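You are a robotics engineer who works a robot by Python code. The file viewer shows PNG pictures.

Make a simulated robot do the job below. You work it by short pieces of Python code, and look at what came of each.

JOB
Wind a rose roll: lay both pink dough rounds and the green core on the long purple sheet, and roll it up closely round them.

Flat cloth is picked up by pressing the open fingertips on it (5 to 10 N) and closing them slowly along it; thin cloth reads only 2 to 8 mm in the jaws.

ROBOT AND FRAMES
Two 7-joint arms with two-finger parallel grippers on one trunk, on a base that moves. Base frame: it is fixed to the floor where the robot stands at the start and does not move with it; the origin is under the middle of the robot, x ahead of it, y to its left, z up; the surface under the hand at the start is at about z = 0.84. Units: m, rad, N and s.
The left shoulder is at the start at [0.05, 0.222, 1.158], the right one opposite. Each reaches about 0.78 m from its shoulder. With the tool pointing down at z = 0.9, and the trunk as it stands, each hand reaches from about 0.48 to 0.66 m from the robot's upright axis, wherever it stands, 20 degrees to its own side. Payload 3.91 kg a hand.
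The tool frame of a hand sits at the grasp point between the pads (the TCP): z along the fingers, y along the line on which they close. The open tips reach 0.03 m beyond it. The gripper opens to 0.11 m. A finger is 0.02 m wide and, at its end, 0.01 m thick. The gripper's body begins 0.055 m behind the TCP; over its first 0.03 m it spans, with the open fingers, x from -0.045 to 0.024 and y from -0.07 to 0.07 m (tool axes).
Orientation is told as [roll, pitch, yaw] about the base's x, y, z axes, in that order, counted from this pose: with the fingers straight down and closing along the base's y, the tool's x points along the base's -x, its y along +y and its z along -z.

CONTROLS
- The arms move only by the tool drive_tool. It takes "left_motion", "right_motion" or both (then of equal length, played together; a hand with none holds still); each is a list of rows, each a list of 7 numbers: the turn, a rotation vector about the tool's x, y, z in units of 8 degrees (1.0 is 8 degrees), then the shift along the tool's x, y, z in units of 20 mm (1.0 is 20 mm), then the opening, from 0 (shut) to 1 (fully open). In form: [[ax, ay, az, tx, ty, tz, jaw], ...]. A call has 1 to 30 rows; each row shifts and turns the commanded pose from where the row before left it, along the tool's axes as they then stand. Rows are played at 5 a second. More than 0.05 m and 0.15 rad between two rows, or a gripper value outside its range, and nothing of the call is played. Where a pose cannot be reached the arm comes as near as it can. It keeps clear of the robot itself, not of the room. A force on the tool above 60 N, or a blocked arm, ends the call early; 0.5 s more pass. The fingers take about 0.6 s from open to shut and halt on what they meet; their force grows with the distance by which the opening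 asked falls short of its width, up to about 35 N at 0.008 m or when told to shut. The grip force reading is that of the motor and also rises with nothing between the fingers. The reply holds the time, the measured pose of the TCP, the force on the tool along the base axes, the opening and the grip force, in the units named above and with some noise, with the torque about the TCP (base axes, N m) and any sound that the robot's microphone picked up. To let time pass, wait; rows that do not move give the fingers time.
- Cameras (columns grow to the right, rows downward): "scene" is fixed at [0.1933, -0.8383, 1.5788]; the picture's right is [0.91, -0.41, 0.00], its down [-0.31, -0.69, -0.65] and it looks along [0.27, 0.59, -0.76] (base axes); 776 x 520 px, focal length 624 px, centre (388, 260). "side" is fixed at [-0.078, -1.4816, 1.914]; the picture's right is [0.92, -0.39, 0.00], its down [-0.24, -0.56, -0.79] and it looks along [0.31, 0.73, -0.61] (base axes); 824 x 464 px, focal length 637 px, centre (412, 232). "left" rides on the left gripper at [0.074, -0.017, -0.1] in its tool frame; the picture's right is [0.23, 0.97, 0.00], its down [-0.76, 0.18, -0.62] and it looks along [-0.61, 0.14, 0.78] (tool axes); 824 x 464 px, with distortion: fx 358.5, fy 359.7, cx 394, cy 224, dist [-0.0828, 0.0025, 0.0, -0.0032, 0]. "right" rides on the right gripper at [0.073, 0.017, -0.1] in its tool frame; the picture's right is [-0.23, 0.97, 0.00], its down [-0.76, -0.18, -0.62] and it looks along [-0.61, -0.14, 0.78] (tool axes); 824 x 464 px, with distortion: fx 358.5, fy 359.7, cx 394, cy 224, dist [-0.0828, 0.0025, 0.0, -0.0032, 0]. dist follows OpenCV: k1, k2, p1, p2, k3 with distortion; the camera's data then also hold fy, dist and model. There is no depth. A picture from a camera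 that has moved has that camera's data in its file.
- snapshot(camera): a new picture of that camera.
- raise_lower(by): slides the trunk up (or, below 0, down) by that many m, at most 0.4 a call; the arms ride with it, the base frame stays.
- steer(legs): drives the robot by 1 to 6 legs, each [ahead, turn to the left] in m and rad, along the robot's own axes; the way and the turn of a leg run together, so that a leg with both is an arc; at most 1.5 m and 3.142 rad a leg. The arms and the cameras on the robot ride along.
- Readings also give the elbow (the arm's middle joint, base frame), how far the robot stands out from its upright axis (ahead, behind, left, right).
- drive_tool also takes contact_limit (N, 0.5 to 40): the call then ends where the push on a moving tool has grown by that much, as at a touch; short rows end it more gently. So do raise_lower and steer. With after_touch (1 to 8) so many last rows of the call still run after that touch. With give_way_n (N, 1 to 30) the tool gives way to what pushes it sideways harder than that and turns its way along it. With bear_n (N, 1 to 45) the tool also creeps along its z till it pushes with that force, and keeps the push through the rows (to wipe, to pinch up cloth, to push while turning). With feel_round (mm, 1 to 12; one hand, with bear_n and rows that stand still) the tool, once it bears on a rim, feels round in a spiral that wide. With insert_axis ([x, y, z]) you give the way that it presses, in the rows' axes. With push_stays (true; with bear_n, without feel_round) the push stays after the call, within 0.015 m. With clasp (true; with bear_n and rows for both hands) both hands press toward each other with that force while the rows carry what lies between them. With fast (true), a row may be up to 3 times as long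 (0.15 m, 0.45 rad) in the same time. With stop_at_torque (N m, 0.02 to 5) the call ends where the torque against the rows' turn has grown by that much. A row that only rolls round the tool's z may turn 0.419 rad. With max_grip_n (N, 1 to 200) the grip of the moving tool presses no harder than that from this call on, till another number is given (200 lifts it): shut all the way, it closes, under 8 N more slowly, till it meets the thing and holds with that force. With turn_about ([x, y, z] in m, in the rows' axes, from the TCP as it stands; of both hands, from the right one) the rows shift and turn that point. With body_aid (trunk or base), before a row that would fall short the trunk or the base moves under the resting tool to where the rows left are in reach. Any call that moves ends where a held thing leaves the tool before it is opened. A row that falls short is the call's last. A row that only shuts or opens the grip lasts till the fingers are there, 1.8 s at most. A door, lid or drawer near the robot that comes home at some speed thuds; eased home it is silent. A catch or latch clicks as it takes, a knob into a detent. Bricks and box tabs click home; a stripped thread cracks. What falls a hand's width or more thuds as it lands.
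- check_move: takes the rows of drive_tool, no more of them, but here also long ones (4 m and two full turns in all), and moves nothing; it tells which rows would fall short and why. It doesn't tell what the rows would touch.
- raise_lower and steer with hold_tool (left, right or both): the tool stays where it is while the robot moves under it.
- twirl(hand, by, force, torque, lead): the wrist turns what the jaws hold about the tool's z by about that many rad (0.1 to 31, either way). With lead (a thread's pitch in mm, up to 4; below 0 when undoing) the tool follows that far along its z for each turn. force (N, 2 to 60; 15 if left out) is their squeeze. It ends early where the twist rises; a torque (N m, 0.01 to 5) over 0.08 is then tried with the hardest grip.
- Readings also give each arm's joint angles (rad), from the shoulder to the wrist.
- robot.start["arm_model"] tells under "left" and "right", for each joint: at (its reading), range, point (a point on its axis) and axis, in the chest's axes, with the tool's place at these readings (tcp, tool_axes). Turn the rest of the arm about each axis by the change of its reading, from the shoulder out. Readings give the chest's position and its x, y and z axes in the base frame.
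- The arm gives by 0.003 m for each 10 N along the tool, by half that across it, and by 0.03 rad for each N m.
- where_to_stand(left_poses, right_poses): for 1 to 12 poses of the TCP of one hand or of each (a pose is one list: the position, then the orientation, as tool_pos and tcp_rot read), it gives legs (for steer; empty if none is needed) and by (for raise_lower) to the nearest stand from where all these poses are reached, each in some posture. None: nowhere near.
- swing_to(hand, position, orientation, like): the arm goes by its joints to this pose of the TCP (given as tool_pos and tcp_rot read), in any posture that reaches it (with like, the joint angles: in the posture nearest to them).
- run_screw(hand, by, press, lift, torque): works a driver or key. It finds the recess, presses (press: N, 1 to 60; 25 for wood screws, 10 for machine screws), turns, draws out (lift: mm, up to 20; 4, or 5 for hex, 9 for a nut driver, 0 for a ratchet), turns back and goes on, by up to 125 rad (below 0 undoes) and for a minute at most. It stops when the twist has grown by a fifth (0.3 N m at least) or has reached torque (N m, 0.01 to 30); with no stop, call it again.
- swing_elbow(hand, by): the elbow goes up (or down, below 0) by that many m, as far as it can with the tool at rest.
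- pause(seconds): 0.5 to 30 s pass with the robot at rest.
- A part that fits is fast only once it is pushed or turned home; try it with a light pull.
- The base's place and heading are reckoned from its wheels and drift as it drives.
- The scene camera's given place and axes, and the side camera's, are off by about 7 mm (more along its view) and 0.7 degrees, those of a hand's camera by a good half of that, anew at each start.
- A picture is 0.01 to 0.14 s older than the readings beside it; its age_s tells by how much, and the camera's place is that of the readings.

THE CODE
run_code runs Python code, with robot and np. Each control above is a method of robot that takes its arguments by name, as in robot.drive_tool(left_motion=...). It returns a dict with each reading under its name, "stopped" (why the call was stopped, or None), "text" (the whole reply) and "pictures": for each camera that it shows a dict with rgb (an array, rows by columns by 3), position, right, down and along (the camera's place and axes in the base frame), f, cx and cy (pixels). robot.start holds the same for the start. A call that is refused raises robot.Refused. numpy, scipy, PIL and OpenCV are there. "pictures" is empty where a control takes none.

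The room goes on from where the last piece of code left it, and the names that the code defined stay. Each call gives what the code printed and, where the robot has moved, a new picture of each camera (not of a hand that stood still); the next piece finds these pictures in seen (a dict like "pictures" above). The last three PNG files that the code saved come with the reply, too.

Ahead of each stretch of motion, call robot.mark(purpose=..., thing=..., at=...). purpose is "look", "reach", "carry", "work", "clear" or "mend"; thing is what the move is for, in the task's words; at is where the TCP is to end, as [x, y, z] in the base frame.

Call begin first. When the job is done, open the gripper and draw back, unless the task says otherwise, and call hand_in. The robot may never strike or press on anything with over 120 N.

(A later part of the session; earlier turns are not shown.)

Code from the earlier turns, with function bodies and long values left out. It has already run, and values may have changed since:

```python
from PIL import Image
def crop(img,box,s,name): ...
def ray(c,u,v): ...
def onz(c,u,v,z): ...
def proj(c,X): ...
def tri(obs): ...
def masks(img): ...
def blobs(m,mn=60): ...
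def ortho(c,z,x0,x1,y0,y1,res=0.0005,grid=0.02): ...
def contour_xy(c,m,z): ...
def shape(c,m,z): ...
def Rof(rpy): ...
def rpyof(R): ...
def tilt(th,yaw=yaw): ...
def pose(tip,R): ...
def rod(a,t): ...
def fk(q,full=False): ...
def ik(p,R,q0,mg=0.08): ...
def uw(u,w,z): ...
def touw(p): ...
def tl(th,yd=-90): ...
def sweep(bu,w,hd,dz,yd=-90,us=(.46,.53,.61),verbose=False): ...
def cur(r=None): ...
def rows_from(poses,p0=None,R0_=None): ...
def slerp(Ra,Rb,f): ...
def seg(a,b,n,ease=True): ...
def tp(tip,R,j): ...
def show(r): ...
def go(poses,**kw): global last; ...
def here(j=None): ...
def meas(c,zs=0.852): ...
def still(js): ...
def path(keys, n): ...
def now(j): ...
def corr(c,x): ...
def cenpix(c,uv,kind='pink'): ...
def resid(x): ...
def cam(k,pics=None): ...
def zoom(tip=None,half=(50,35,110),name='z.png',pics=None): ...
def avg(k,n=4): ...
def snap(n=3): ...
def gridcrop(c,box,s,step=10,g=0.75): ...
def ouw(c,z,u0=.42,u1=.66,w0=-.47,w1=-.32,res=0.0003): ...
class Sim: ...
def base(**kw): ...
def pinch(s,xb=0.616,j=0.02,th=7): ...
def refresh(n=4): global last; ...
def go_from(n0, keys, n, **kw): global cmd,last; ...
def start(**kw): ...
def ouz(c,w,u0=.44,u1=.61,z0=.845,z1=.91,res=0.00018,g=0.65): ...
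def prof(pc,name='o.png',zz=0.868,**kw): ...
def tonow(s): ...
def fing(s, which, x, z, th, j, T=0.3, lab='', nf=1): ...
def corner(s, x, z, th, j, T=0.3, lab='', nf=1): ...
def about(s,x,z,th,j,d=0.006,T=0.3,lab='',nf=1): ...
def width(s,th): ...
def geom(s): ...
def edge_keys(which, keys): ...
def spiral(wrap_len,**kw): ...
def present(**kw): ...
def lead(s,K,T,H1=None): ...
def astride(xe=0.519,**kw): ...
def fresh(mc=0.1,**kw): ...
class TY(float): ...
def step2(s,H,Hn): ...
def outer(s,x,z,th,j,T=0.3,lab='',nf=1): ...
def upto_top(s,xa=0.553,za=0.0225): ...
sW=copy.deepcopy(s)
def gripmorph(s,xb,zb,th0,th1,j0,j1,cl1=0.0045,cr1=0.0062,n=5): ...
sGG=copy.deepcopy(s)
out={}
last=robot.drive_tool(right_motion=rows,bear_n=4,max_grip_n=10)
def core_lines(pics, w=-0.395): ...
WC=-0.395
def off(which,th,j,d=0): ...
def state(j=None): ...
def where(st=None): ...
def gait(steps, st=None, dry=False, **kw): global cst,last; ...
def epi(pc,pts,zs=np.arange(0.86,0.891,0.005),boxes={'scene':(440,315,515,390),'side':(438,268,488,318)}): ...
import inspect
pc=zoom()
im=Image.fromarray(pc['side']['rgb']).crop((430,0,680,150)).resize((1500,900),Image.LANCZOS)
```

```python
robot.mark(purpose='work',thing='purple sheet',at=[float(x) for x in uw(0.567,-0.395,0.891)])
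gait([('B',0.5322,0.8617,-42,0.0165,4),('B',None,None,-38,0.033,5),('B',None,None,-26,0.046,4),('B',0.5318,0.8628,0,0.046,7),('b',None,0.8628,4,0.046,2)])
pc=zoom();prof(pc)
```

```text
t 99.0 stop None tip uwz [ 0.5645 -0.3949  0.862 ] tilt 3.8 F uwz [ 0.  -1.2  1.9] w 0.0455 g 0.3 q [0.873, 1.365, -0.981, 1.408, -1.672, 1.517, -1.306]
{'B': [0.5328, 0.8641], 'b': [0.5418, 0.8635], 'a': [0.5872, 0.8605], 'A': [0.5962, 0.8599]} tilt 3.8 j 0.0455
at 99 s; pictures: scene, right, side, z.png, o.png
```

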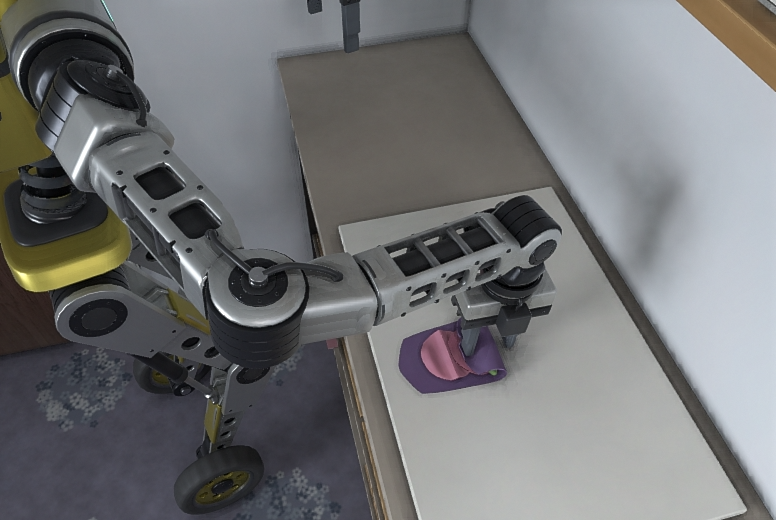

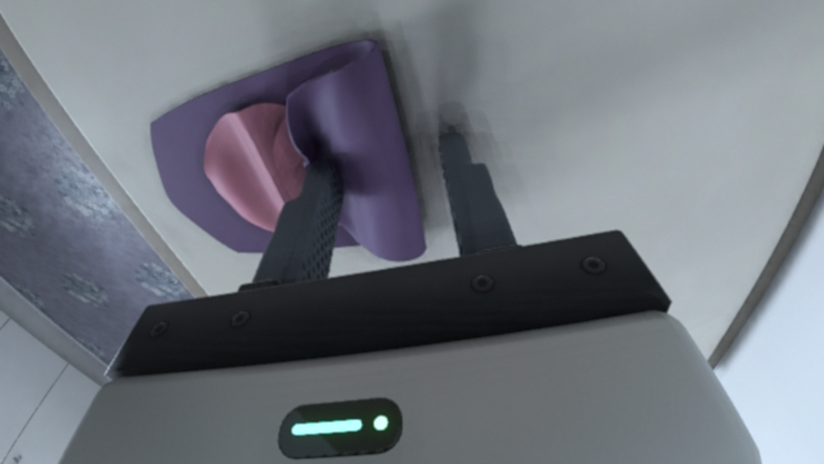

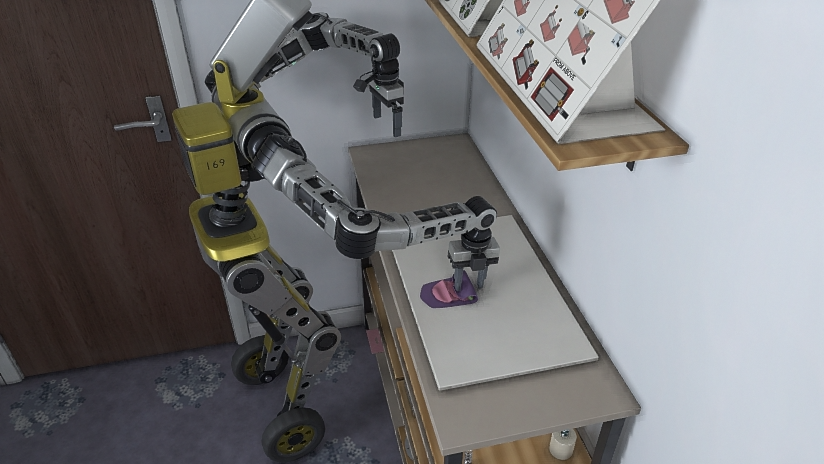

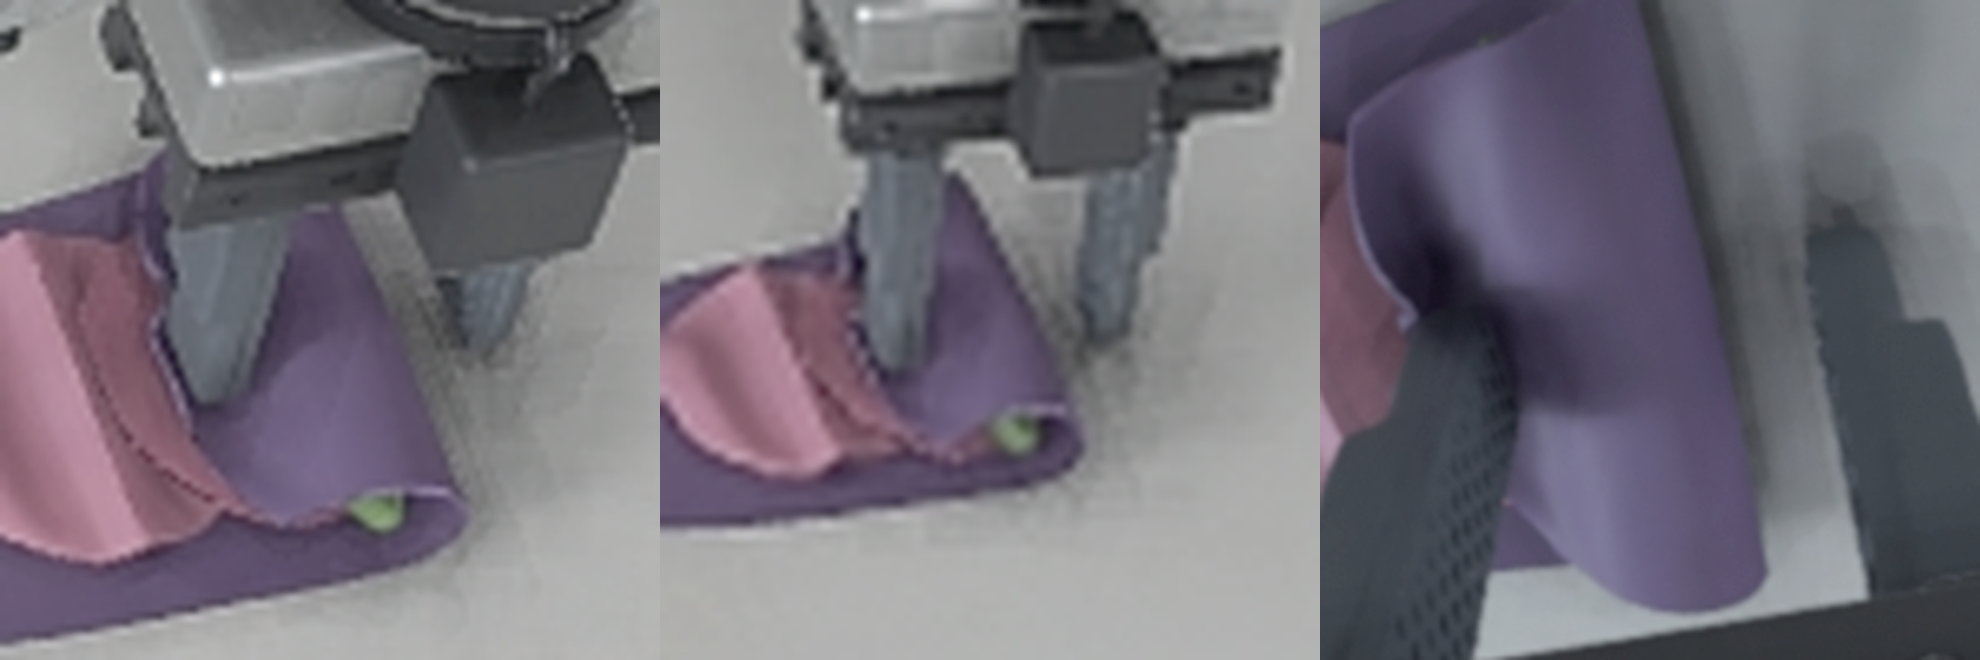

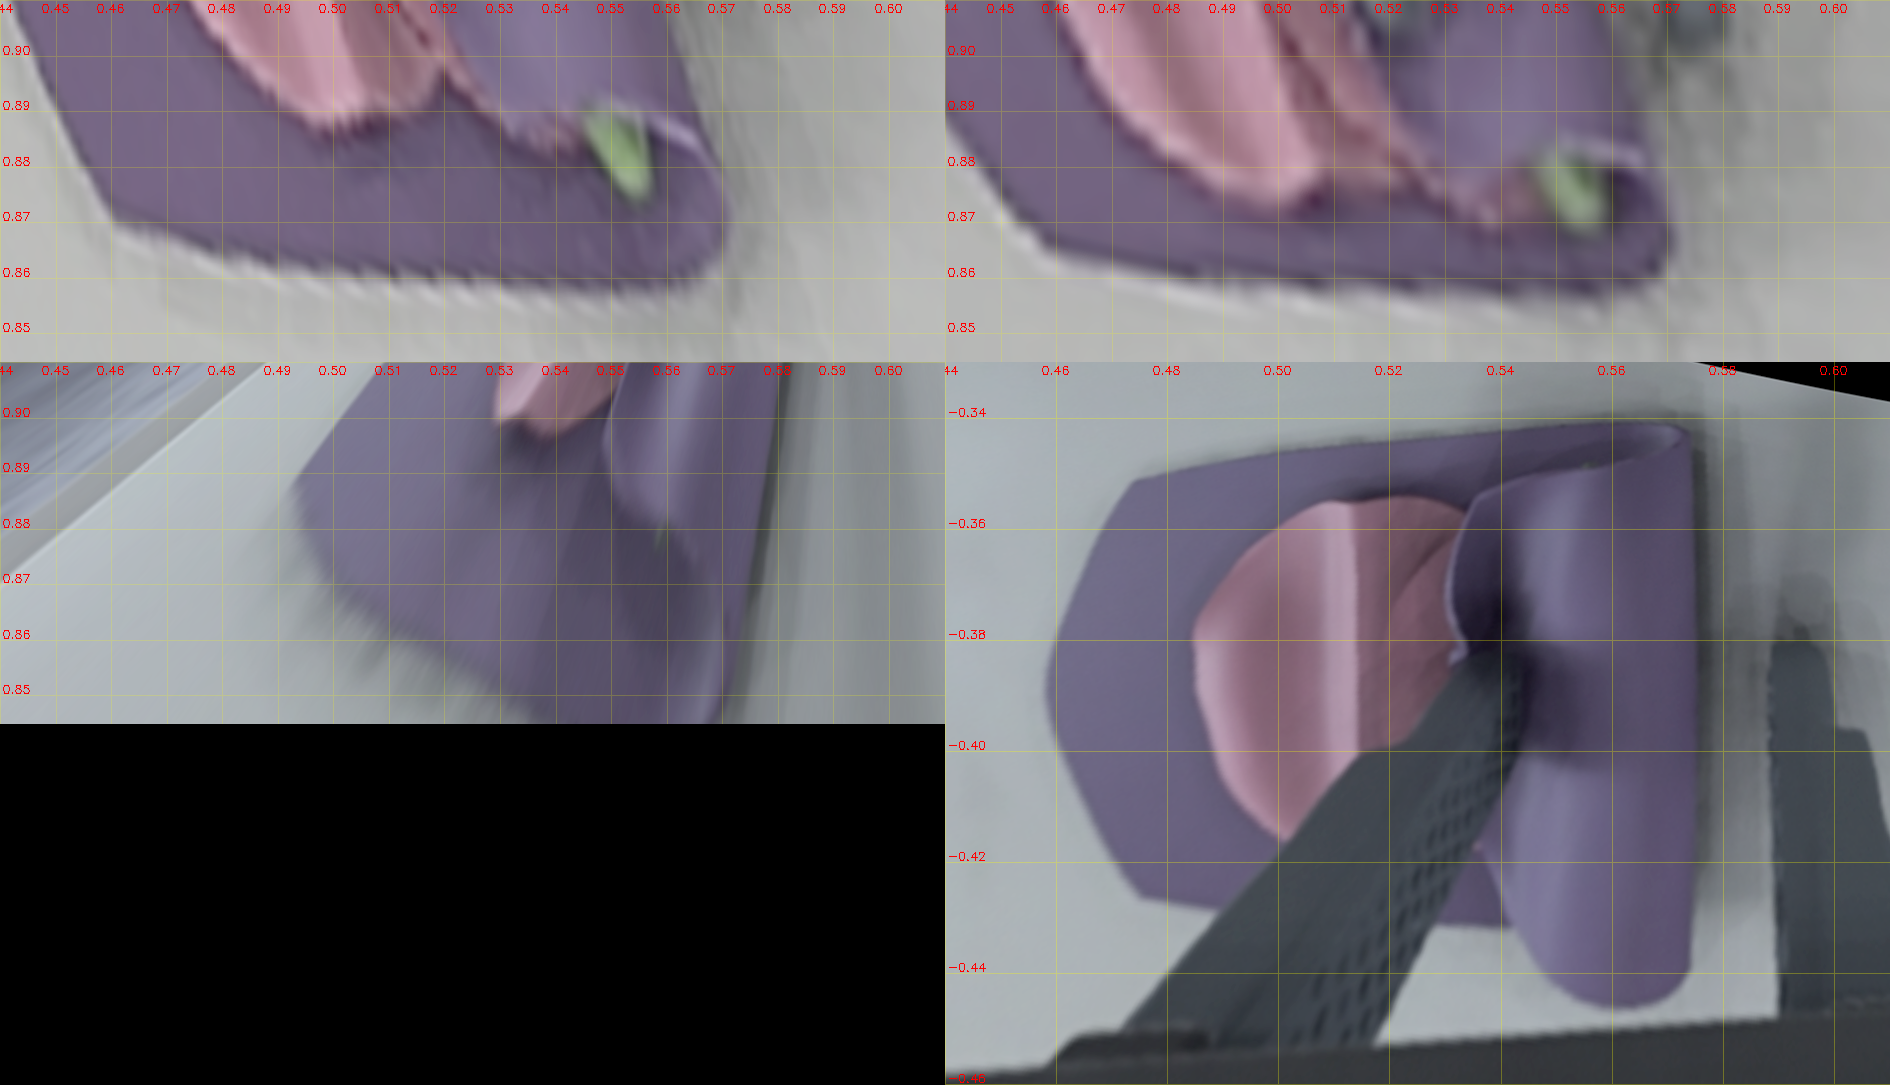

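```python
robot.mark(purpose='work',thing='purple sheet',at=[float(x) for x in uw(0.560,-0.395,0.890)])
gait([('b',0.5416,0.8632,11,0.0255,6)],max_grip_n=3.5)
pc=zoom();prof(pc)
```

```text
t 100.6 stop None tip uwz [ 0.5538 -0.3958  0.8592] tilt 10.8 F uwz [0.5 0.6 2. ] w 0.0244 g 0.8 q [0.911, 1.299, -0.99, 1.314, -1.676, 1.655, -1.342]
{'B': [0.5329, 0.8632], 'b': [0.5418, 0.8615], 'a': [0.5657, 0.8569], 'A': [0.5746, 0.8553]} tilt 10.8 j 0.0244
at 101 s; pictures: scene, right, side, z.png, o.png
```

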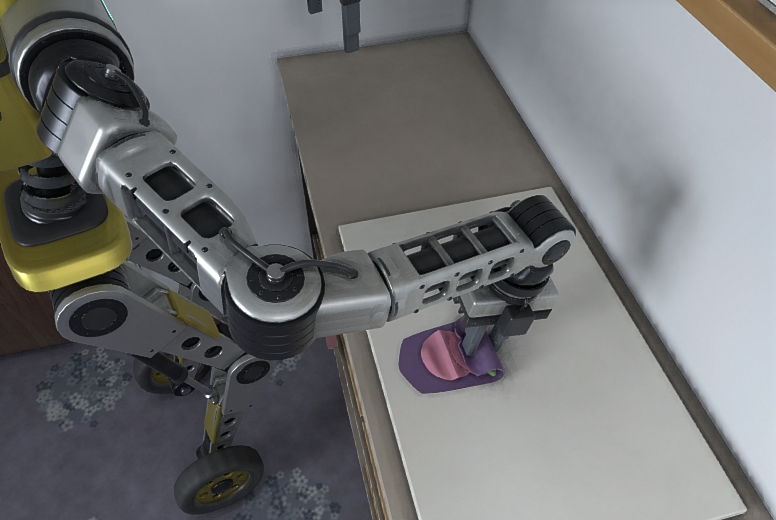

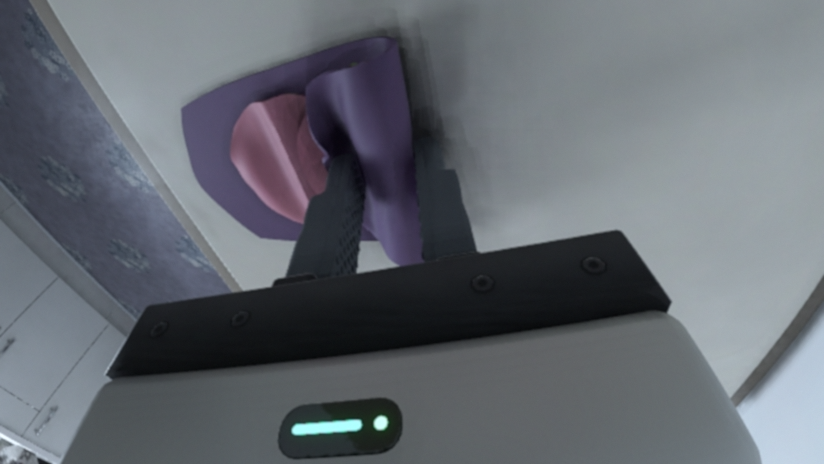

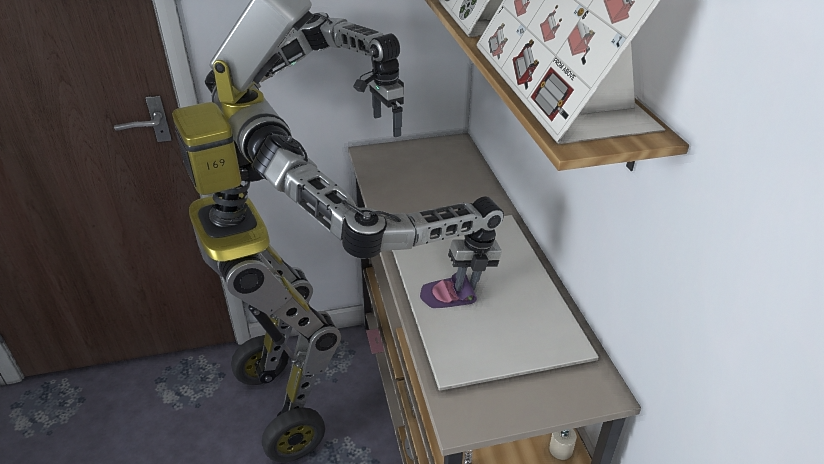

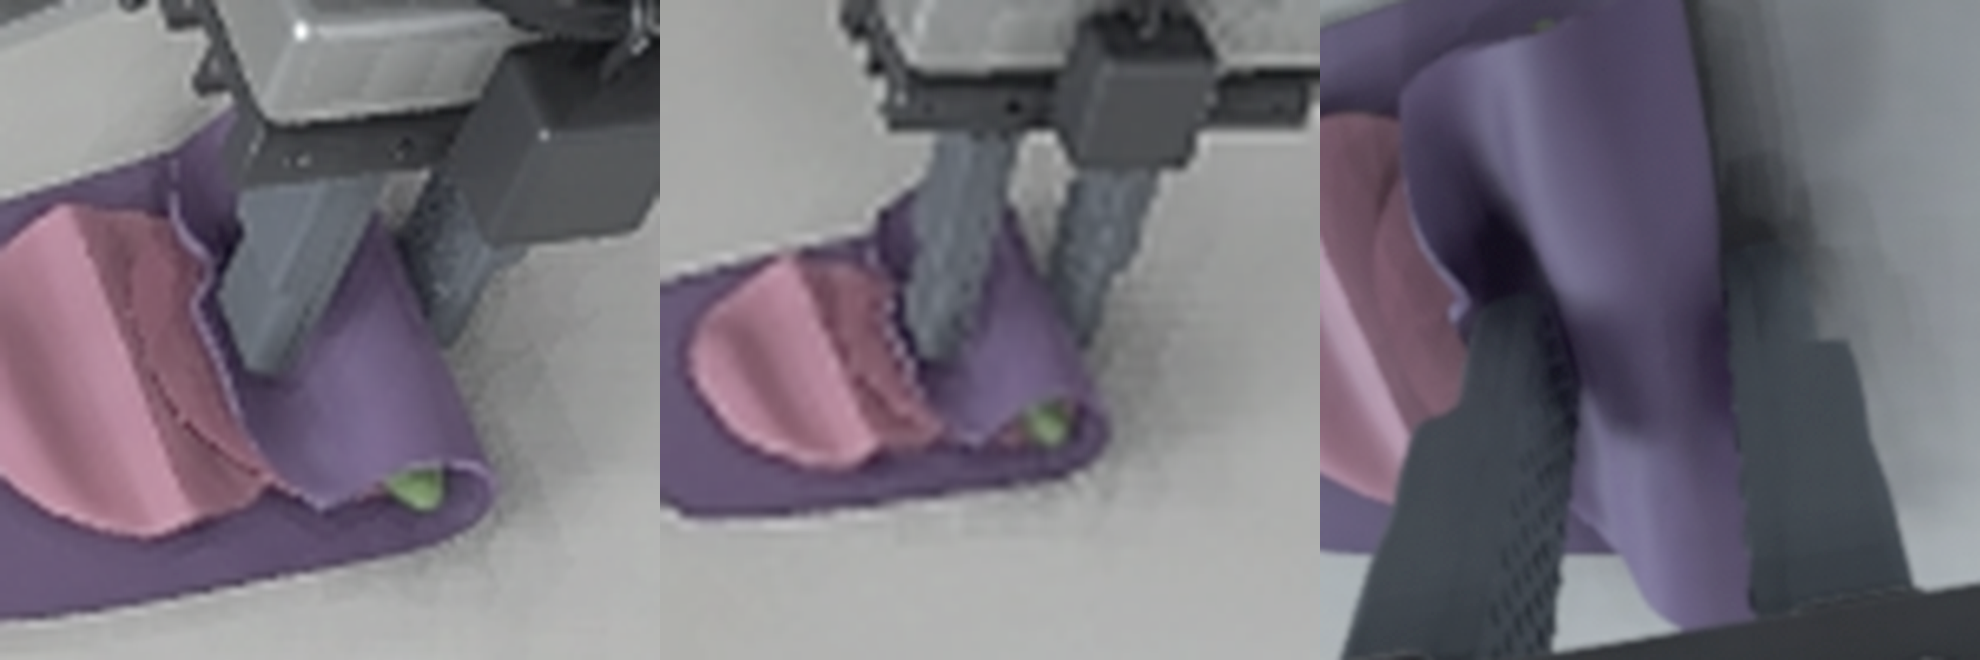

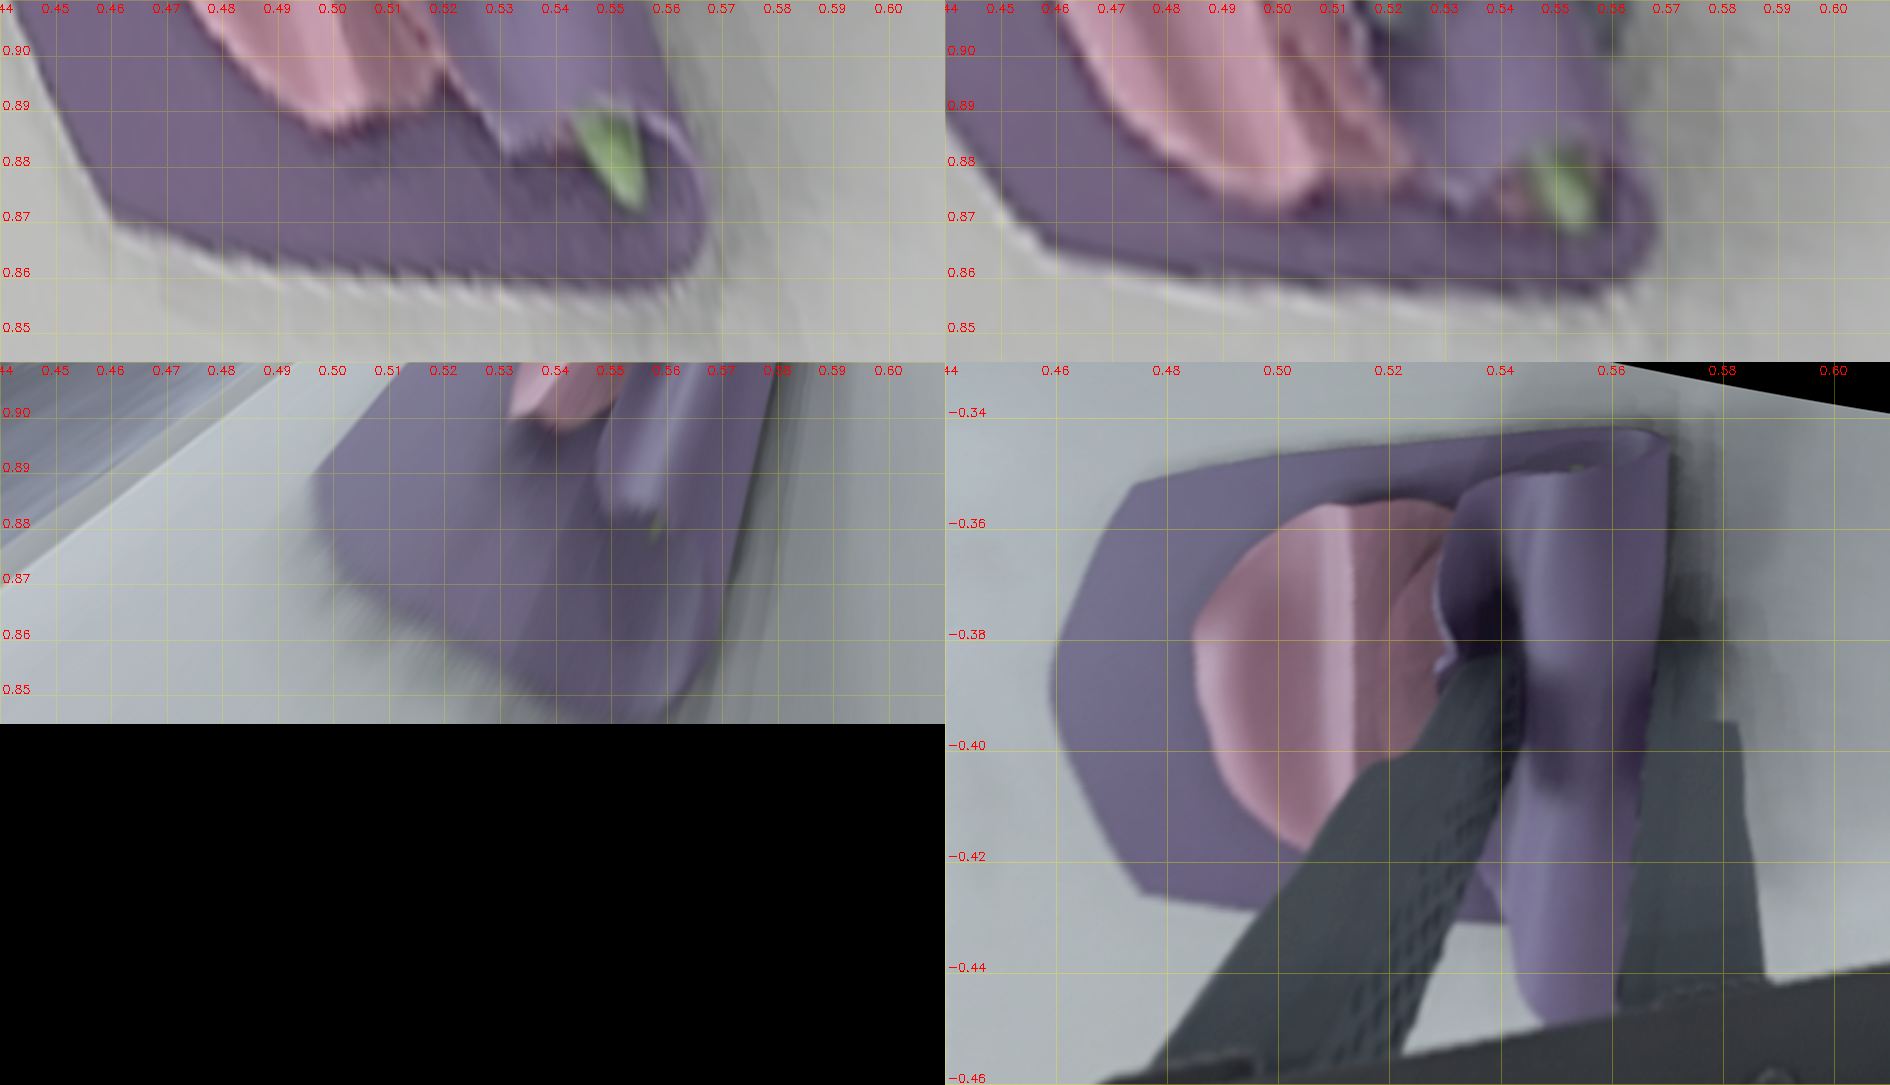

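```python
gait([('b',0.5418,0.8628,14,0.0178,2),('b',None,None,None,None,2)],max_grip_n=3)
pc=zoom();prof(pc)
```

```text
t 101.5 stop None tip uwz [ 0.5506 -0.3947  0.8595] tilt 13.8 F uwz [ 0.8 -0.4 -0.1] w 0.0172 g 2.4 q [0.932, 1.267, -0.995, 1.271, -1.682, 1.712, -1.356]
{'B': [0.5335, 0.8636], 'b': [0.5423, 0.8615], 'a': [0.559, 0.8574], 'A': [0.5677, 0.8553]} tilt 13.8 j 0.0172
at 102 s; pictures: scene, right, side, z.png, o.png
```

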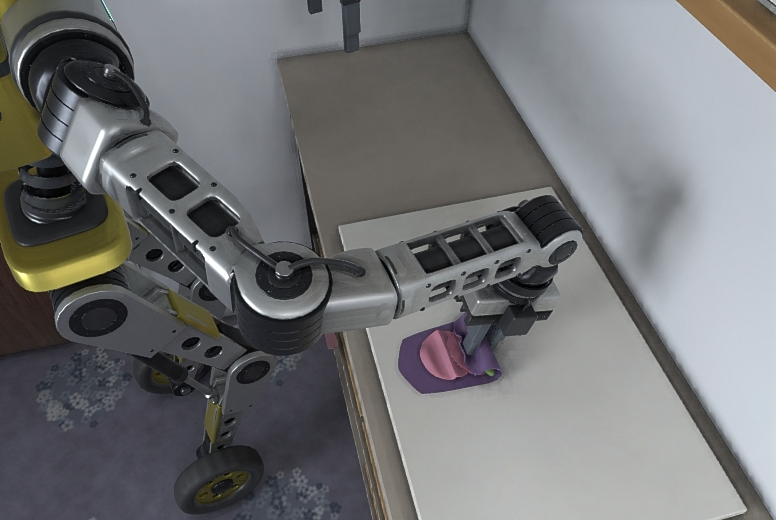

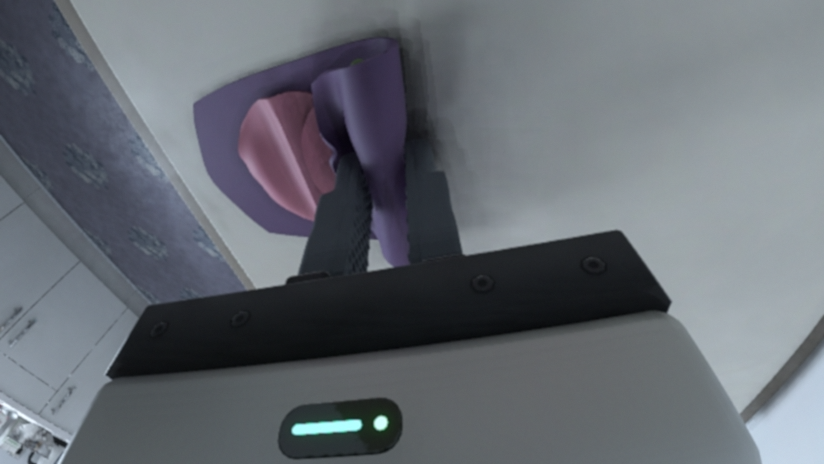

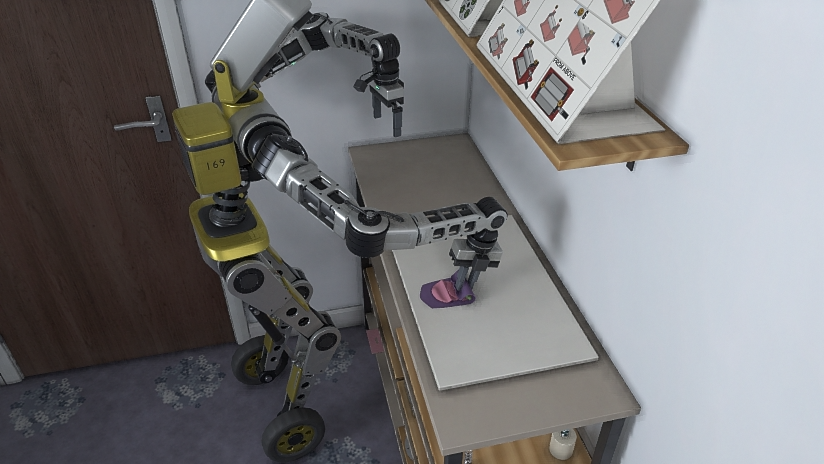

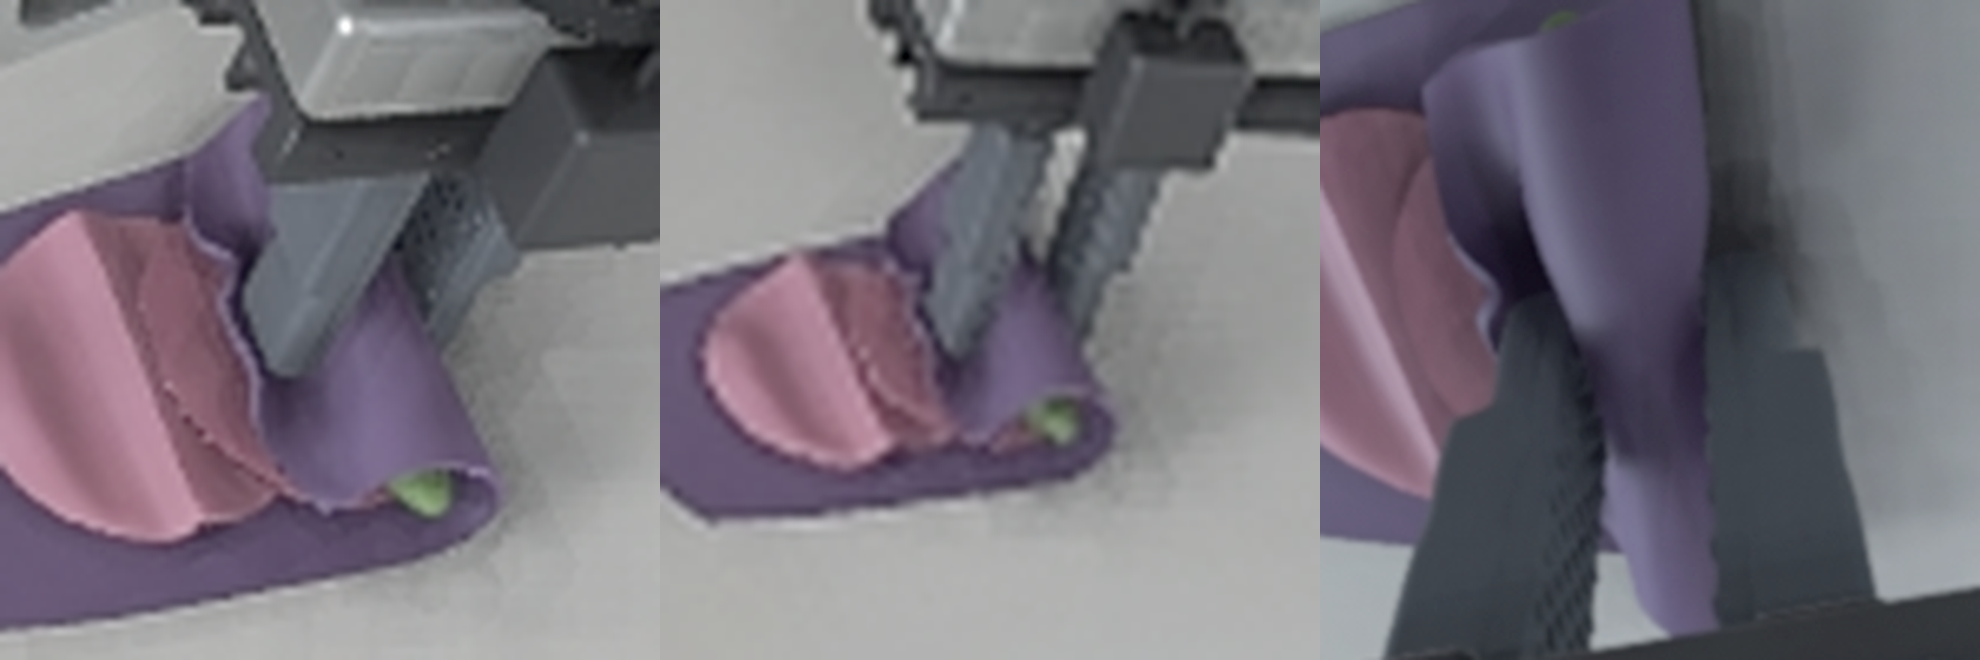

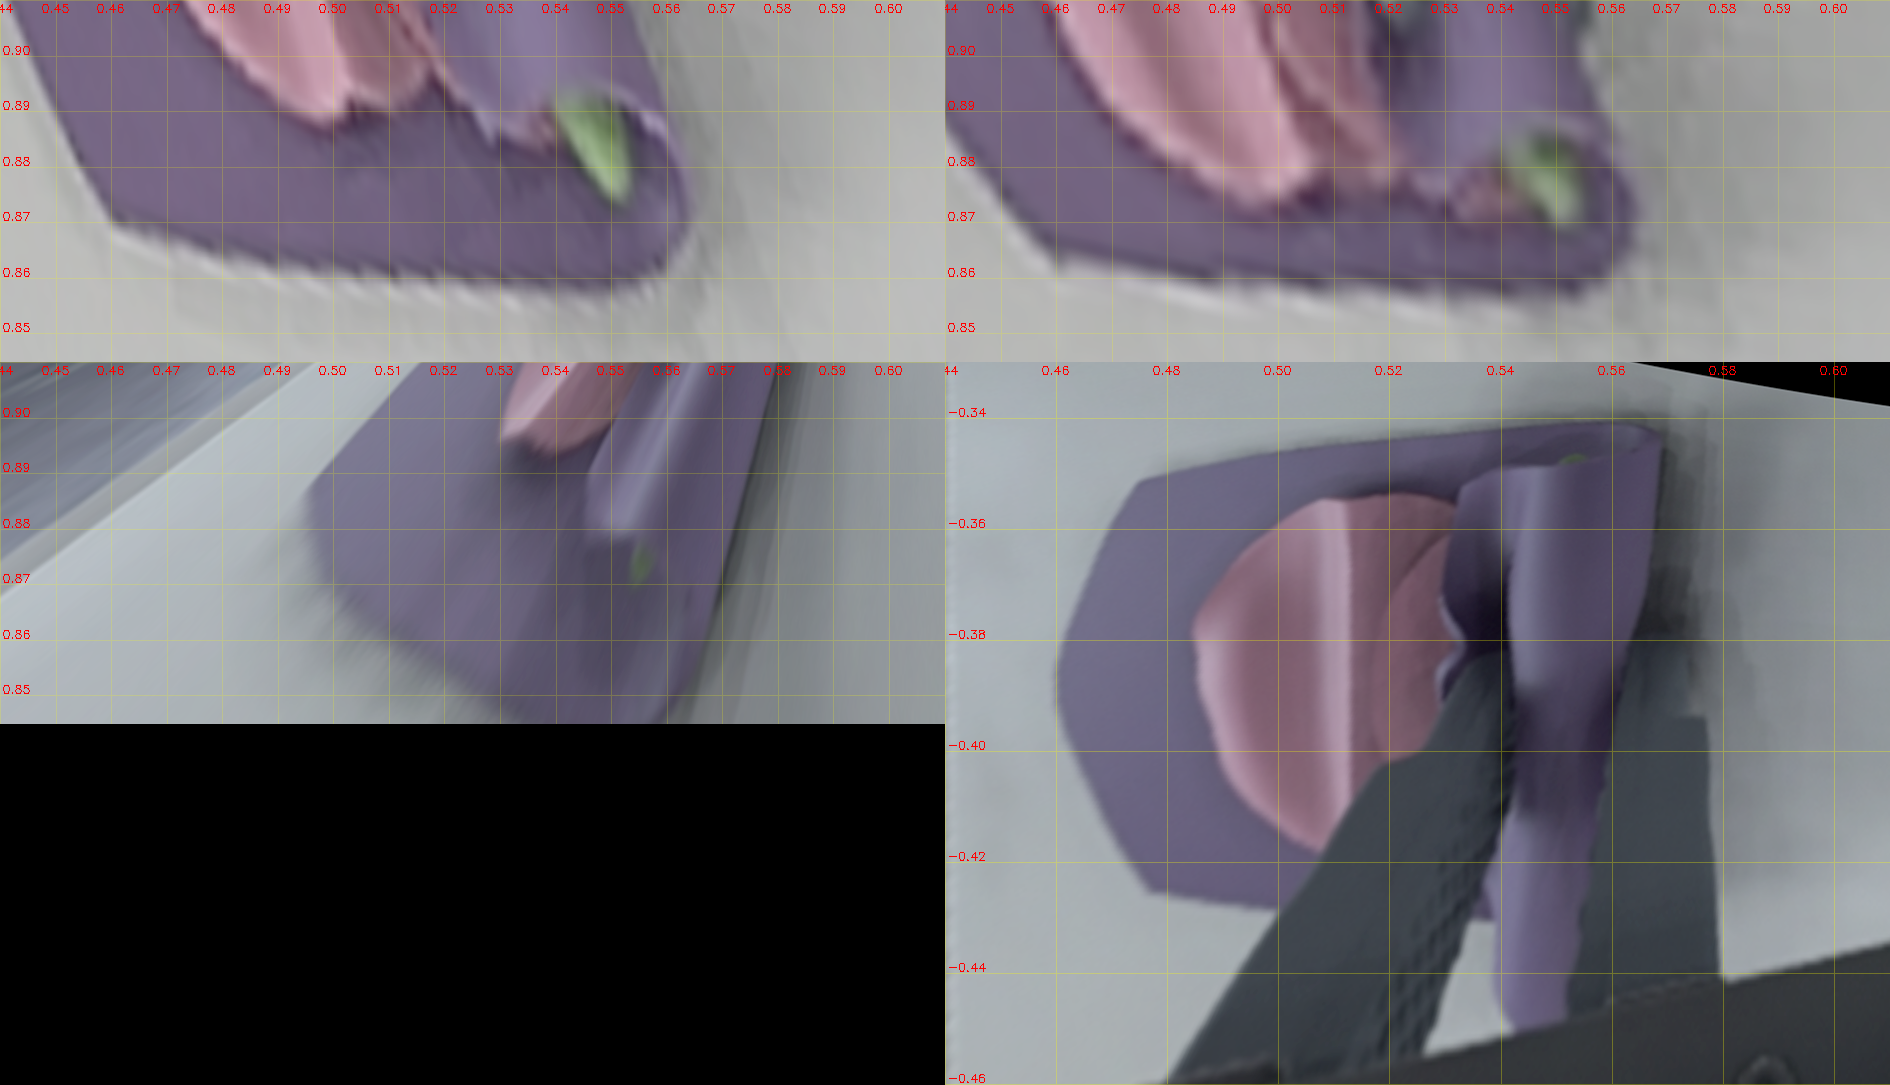

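```python
import copy,time
print(type(out), out.keys() if isinstance(out,dict) else len(out))
for nm,s_ in (('sW',sW),('sGG',sGG)): print(nm,s_.hand,s_.cx,s_.cl,s_.cr,s_.ca,len(s_.frames))
def fr_of(s,lab=''): return (s.x.copy(),s.cx.copy(),s.ca,s.hand.copy(),lab)
fr=[fr_of(sW,'sW'),fr_of(sGG,'sGG')]
o=out.values() if isinstance(out,dict) else out
for q in o:
    print(type(q))
    if hasattr(q,'frames'): fr+=q.frames[-14:]
sGG.draw('sim.png',cols=5,fr=fr[:30])
```

```text
<class 'dict'> dict_keys([0.04, (0.04, 'x'), 0.034, (0.034, 'x')])
sW [0.5706 0.0115 0.     0.048 ] [0.5576 0.0117] 0.0015 0.008 0.3370549628907976 0
sGG [ 0.555   0.0098 14.      0.0185] [0.5546 0.0132] 0.0045 0.0062 1.3398394474581097 1
<class 'Sim'>
<class 'Sim'>
<class 'Sim'>
<class 'Sim'>
at 102 s; pictures: sim.png
```

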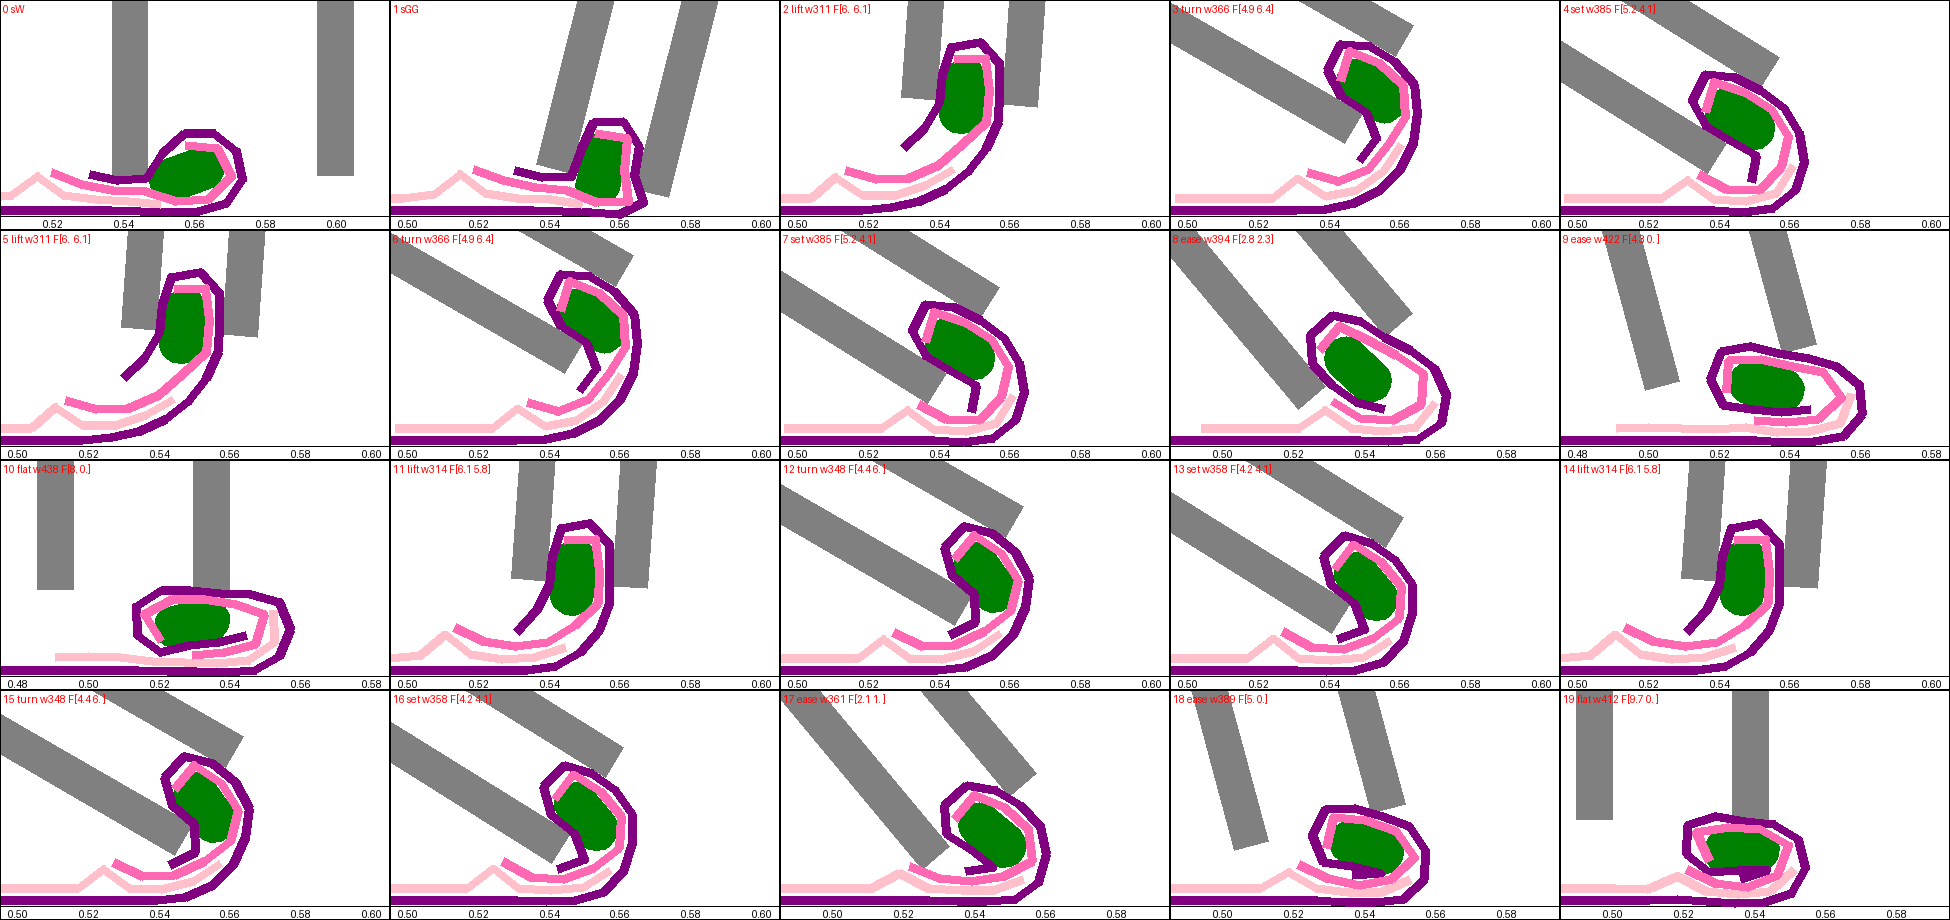

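```python
def gait(steps,st=None,dry=False,jaw=None,**kw):
    # steps: (pivot, u, z, tilt, opening, rows[, depth]); None keeps the value; jaw: opening ordered, if other than the opening assumed
    global last,cst,jcmd
    st=list(st or state());p0,R0_,_=tp(uw(st[0],st[4],st[1]),tl(st[2]),0);ps=[];w0=st[4];N=sum(s_[5] for s_ in steps);k=0
    for sp in steps:
        w,u,z,th,j,n=sp[:6];d=sp[6] if len(sp)>6 else 0
        a=np.r_[np.array(st[:2])+off(w,st[2],st[3],d),st[2],st[3]];b=np.array([q if q is not None else p for p,q in zip(a,(u,z,th,j))])
        for i in range(1,n+1):
            k+=1;v=a+(b-a)*i/n;c=v[:2]-off(w,v[2],v[3],d);ww=w0+(WC-w0)*k/N
            jj=v[3] if jaw is None else (jaw if np.isscalar(jaw) else jaw[k-1])
            ps.append(tp(uw(c[0],ww,c[1]),tl(v[2]),v[3] if jj is None else jj))
        st=[c[0],c[1],v[2],v[3],ww]
    rows=rows_from(ps,p0,R0_)
    if dry: print(robot.check_move(right_motion=rows)['text']);return
    last=robot.drive_tool(right_motion=rows,**kw);jcmd=ps[-1][2];show(last);cst=st;where()
S=[('m',0.5505,0.880,12,None,3,0.008),('m',0.548,0.892,-2,None,4,0.008),('m',0.547,0.8935,-60,None,11,0.008)]
gait(S,dry=True,jaw=0.0178)
robot.mark(purpose='work',thing='purple sheet',at=[float(x) for x in uw(0.528,-0.395,0.9045)])
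gait(S,jaw=0.0178)
pc=zoom();prof(pc)
```

```text
every row is in reach
t 105.9 stop None tip uwz [ 0.5534 -0.3935  0.8913] tilt -59.9 F uwz [ 0.9 -0.1  0.5] w 0.0179 g 0.9 q [1.97, 2.133, -2.386, 2.084, -2.88, 0.401, -0.55]
{'B': [0.5444, 0.8757], 'b': [0.5489, 0.8835], 'a': [0.5579, 0.899], 'A': [0.5624, 0.9068]} tilt -59.9 j 0.0179
at 106 s; pictures: scene, right, side, z.png, o.png
```

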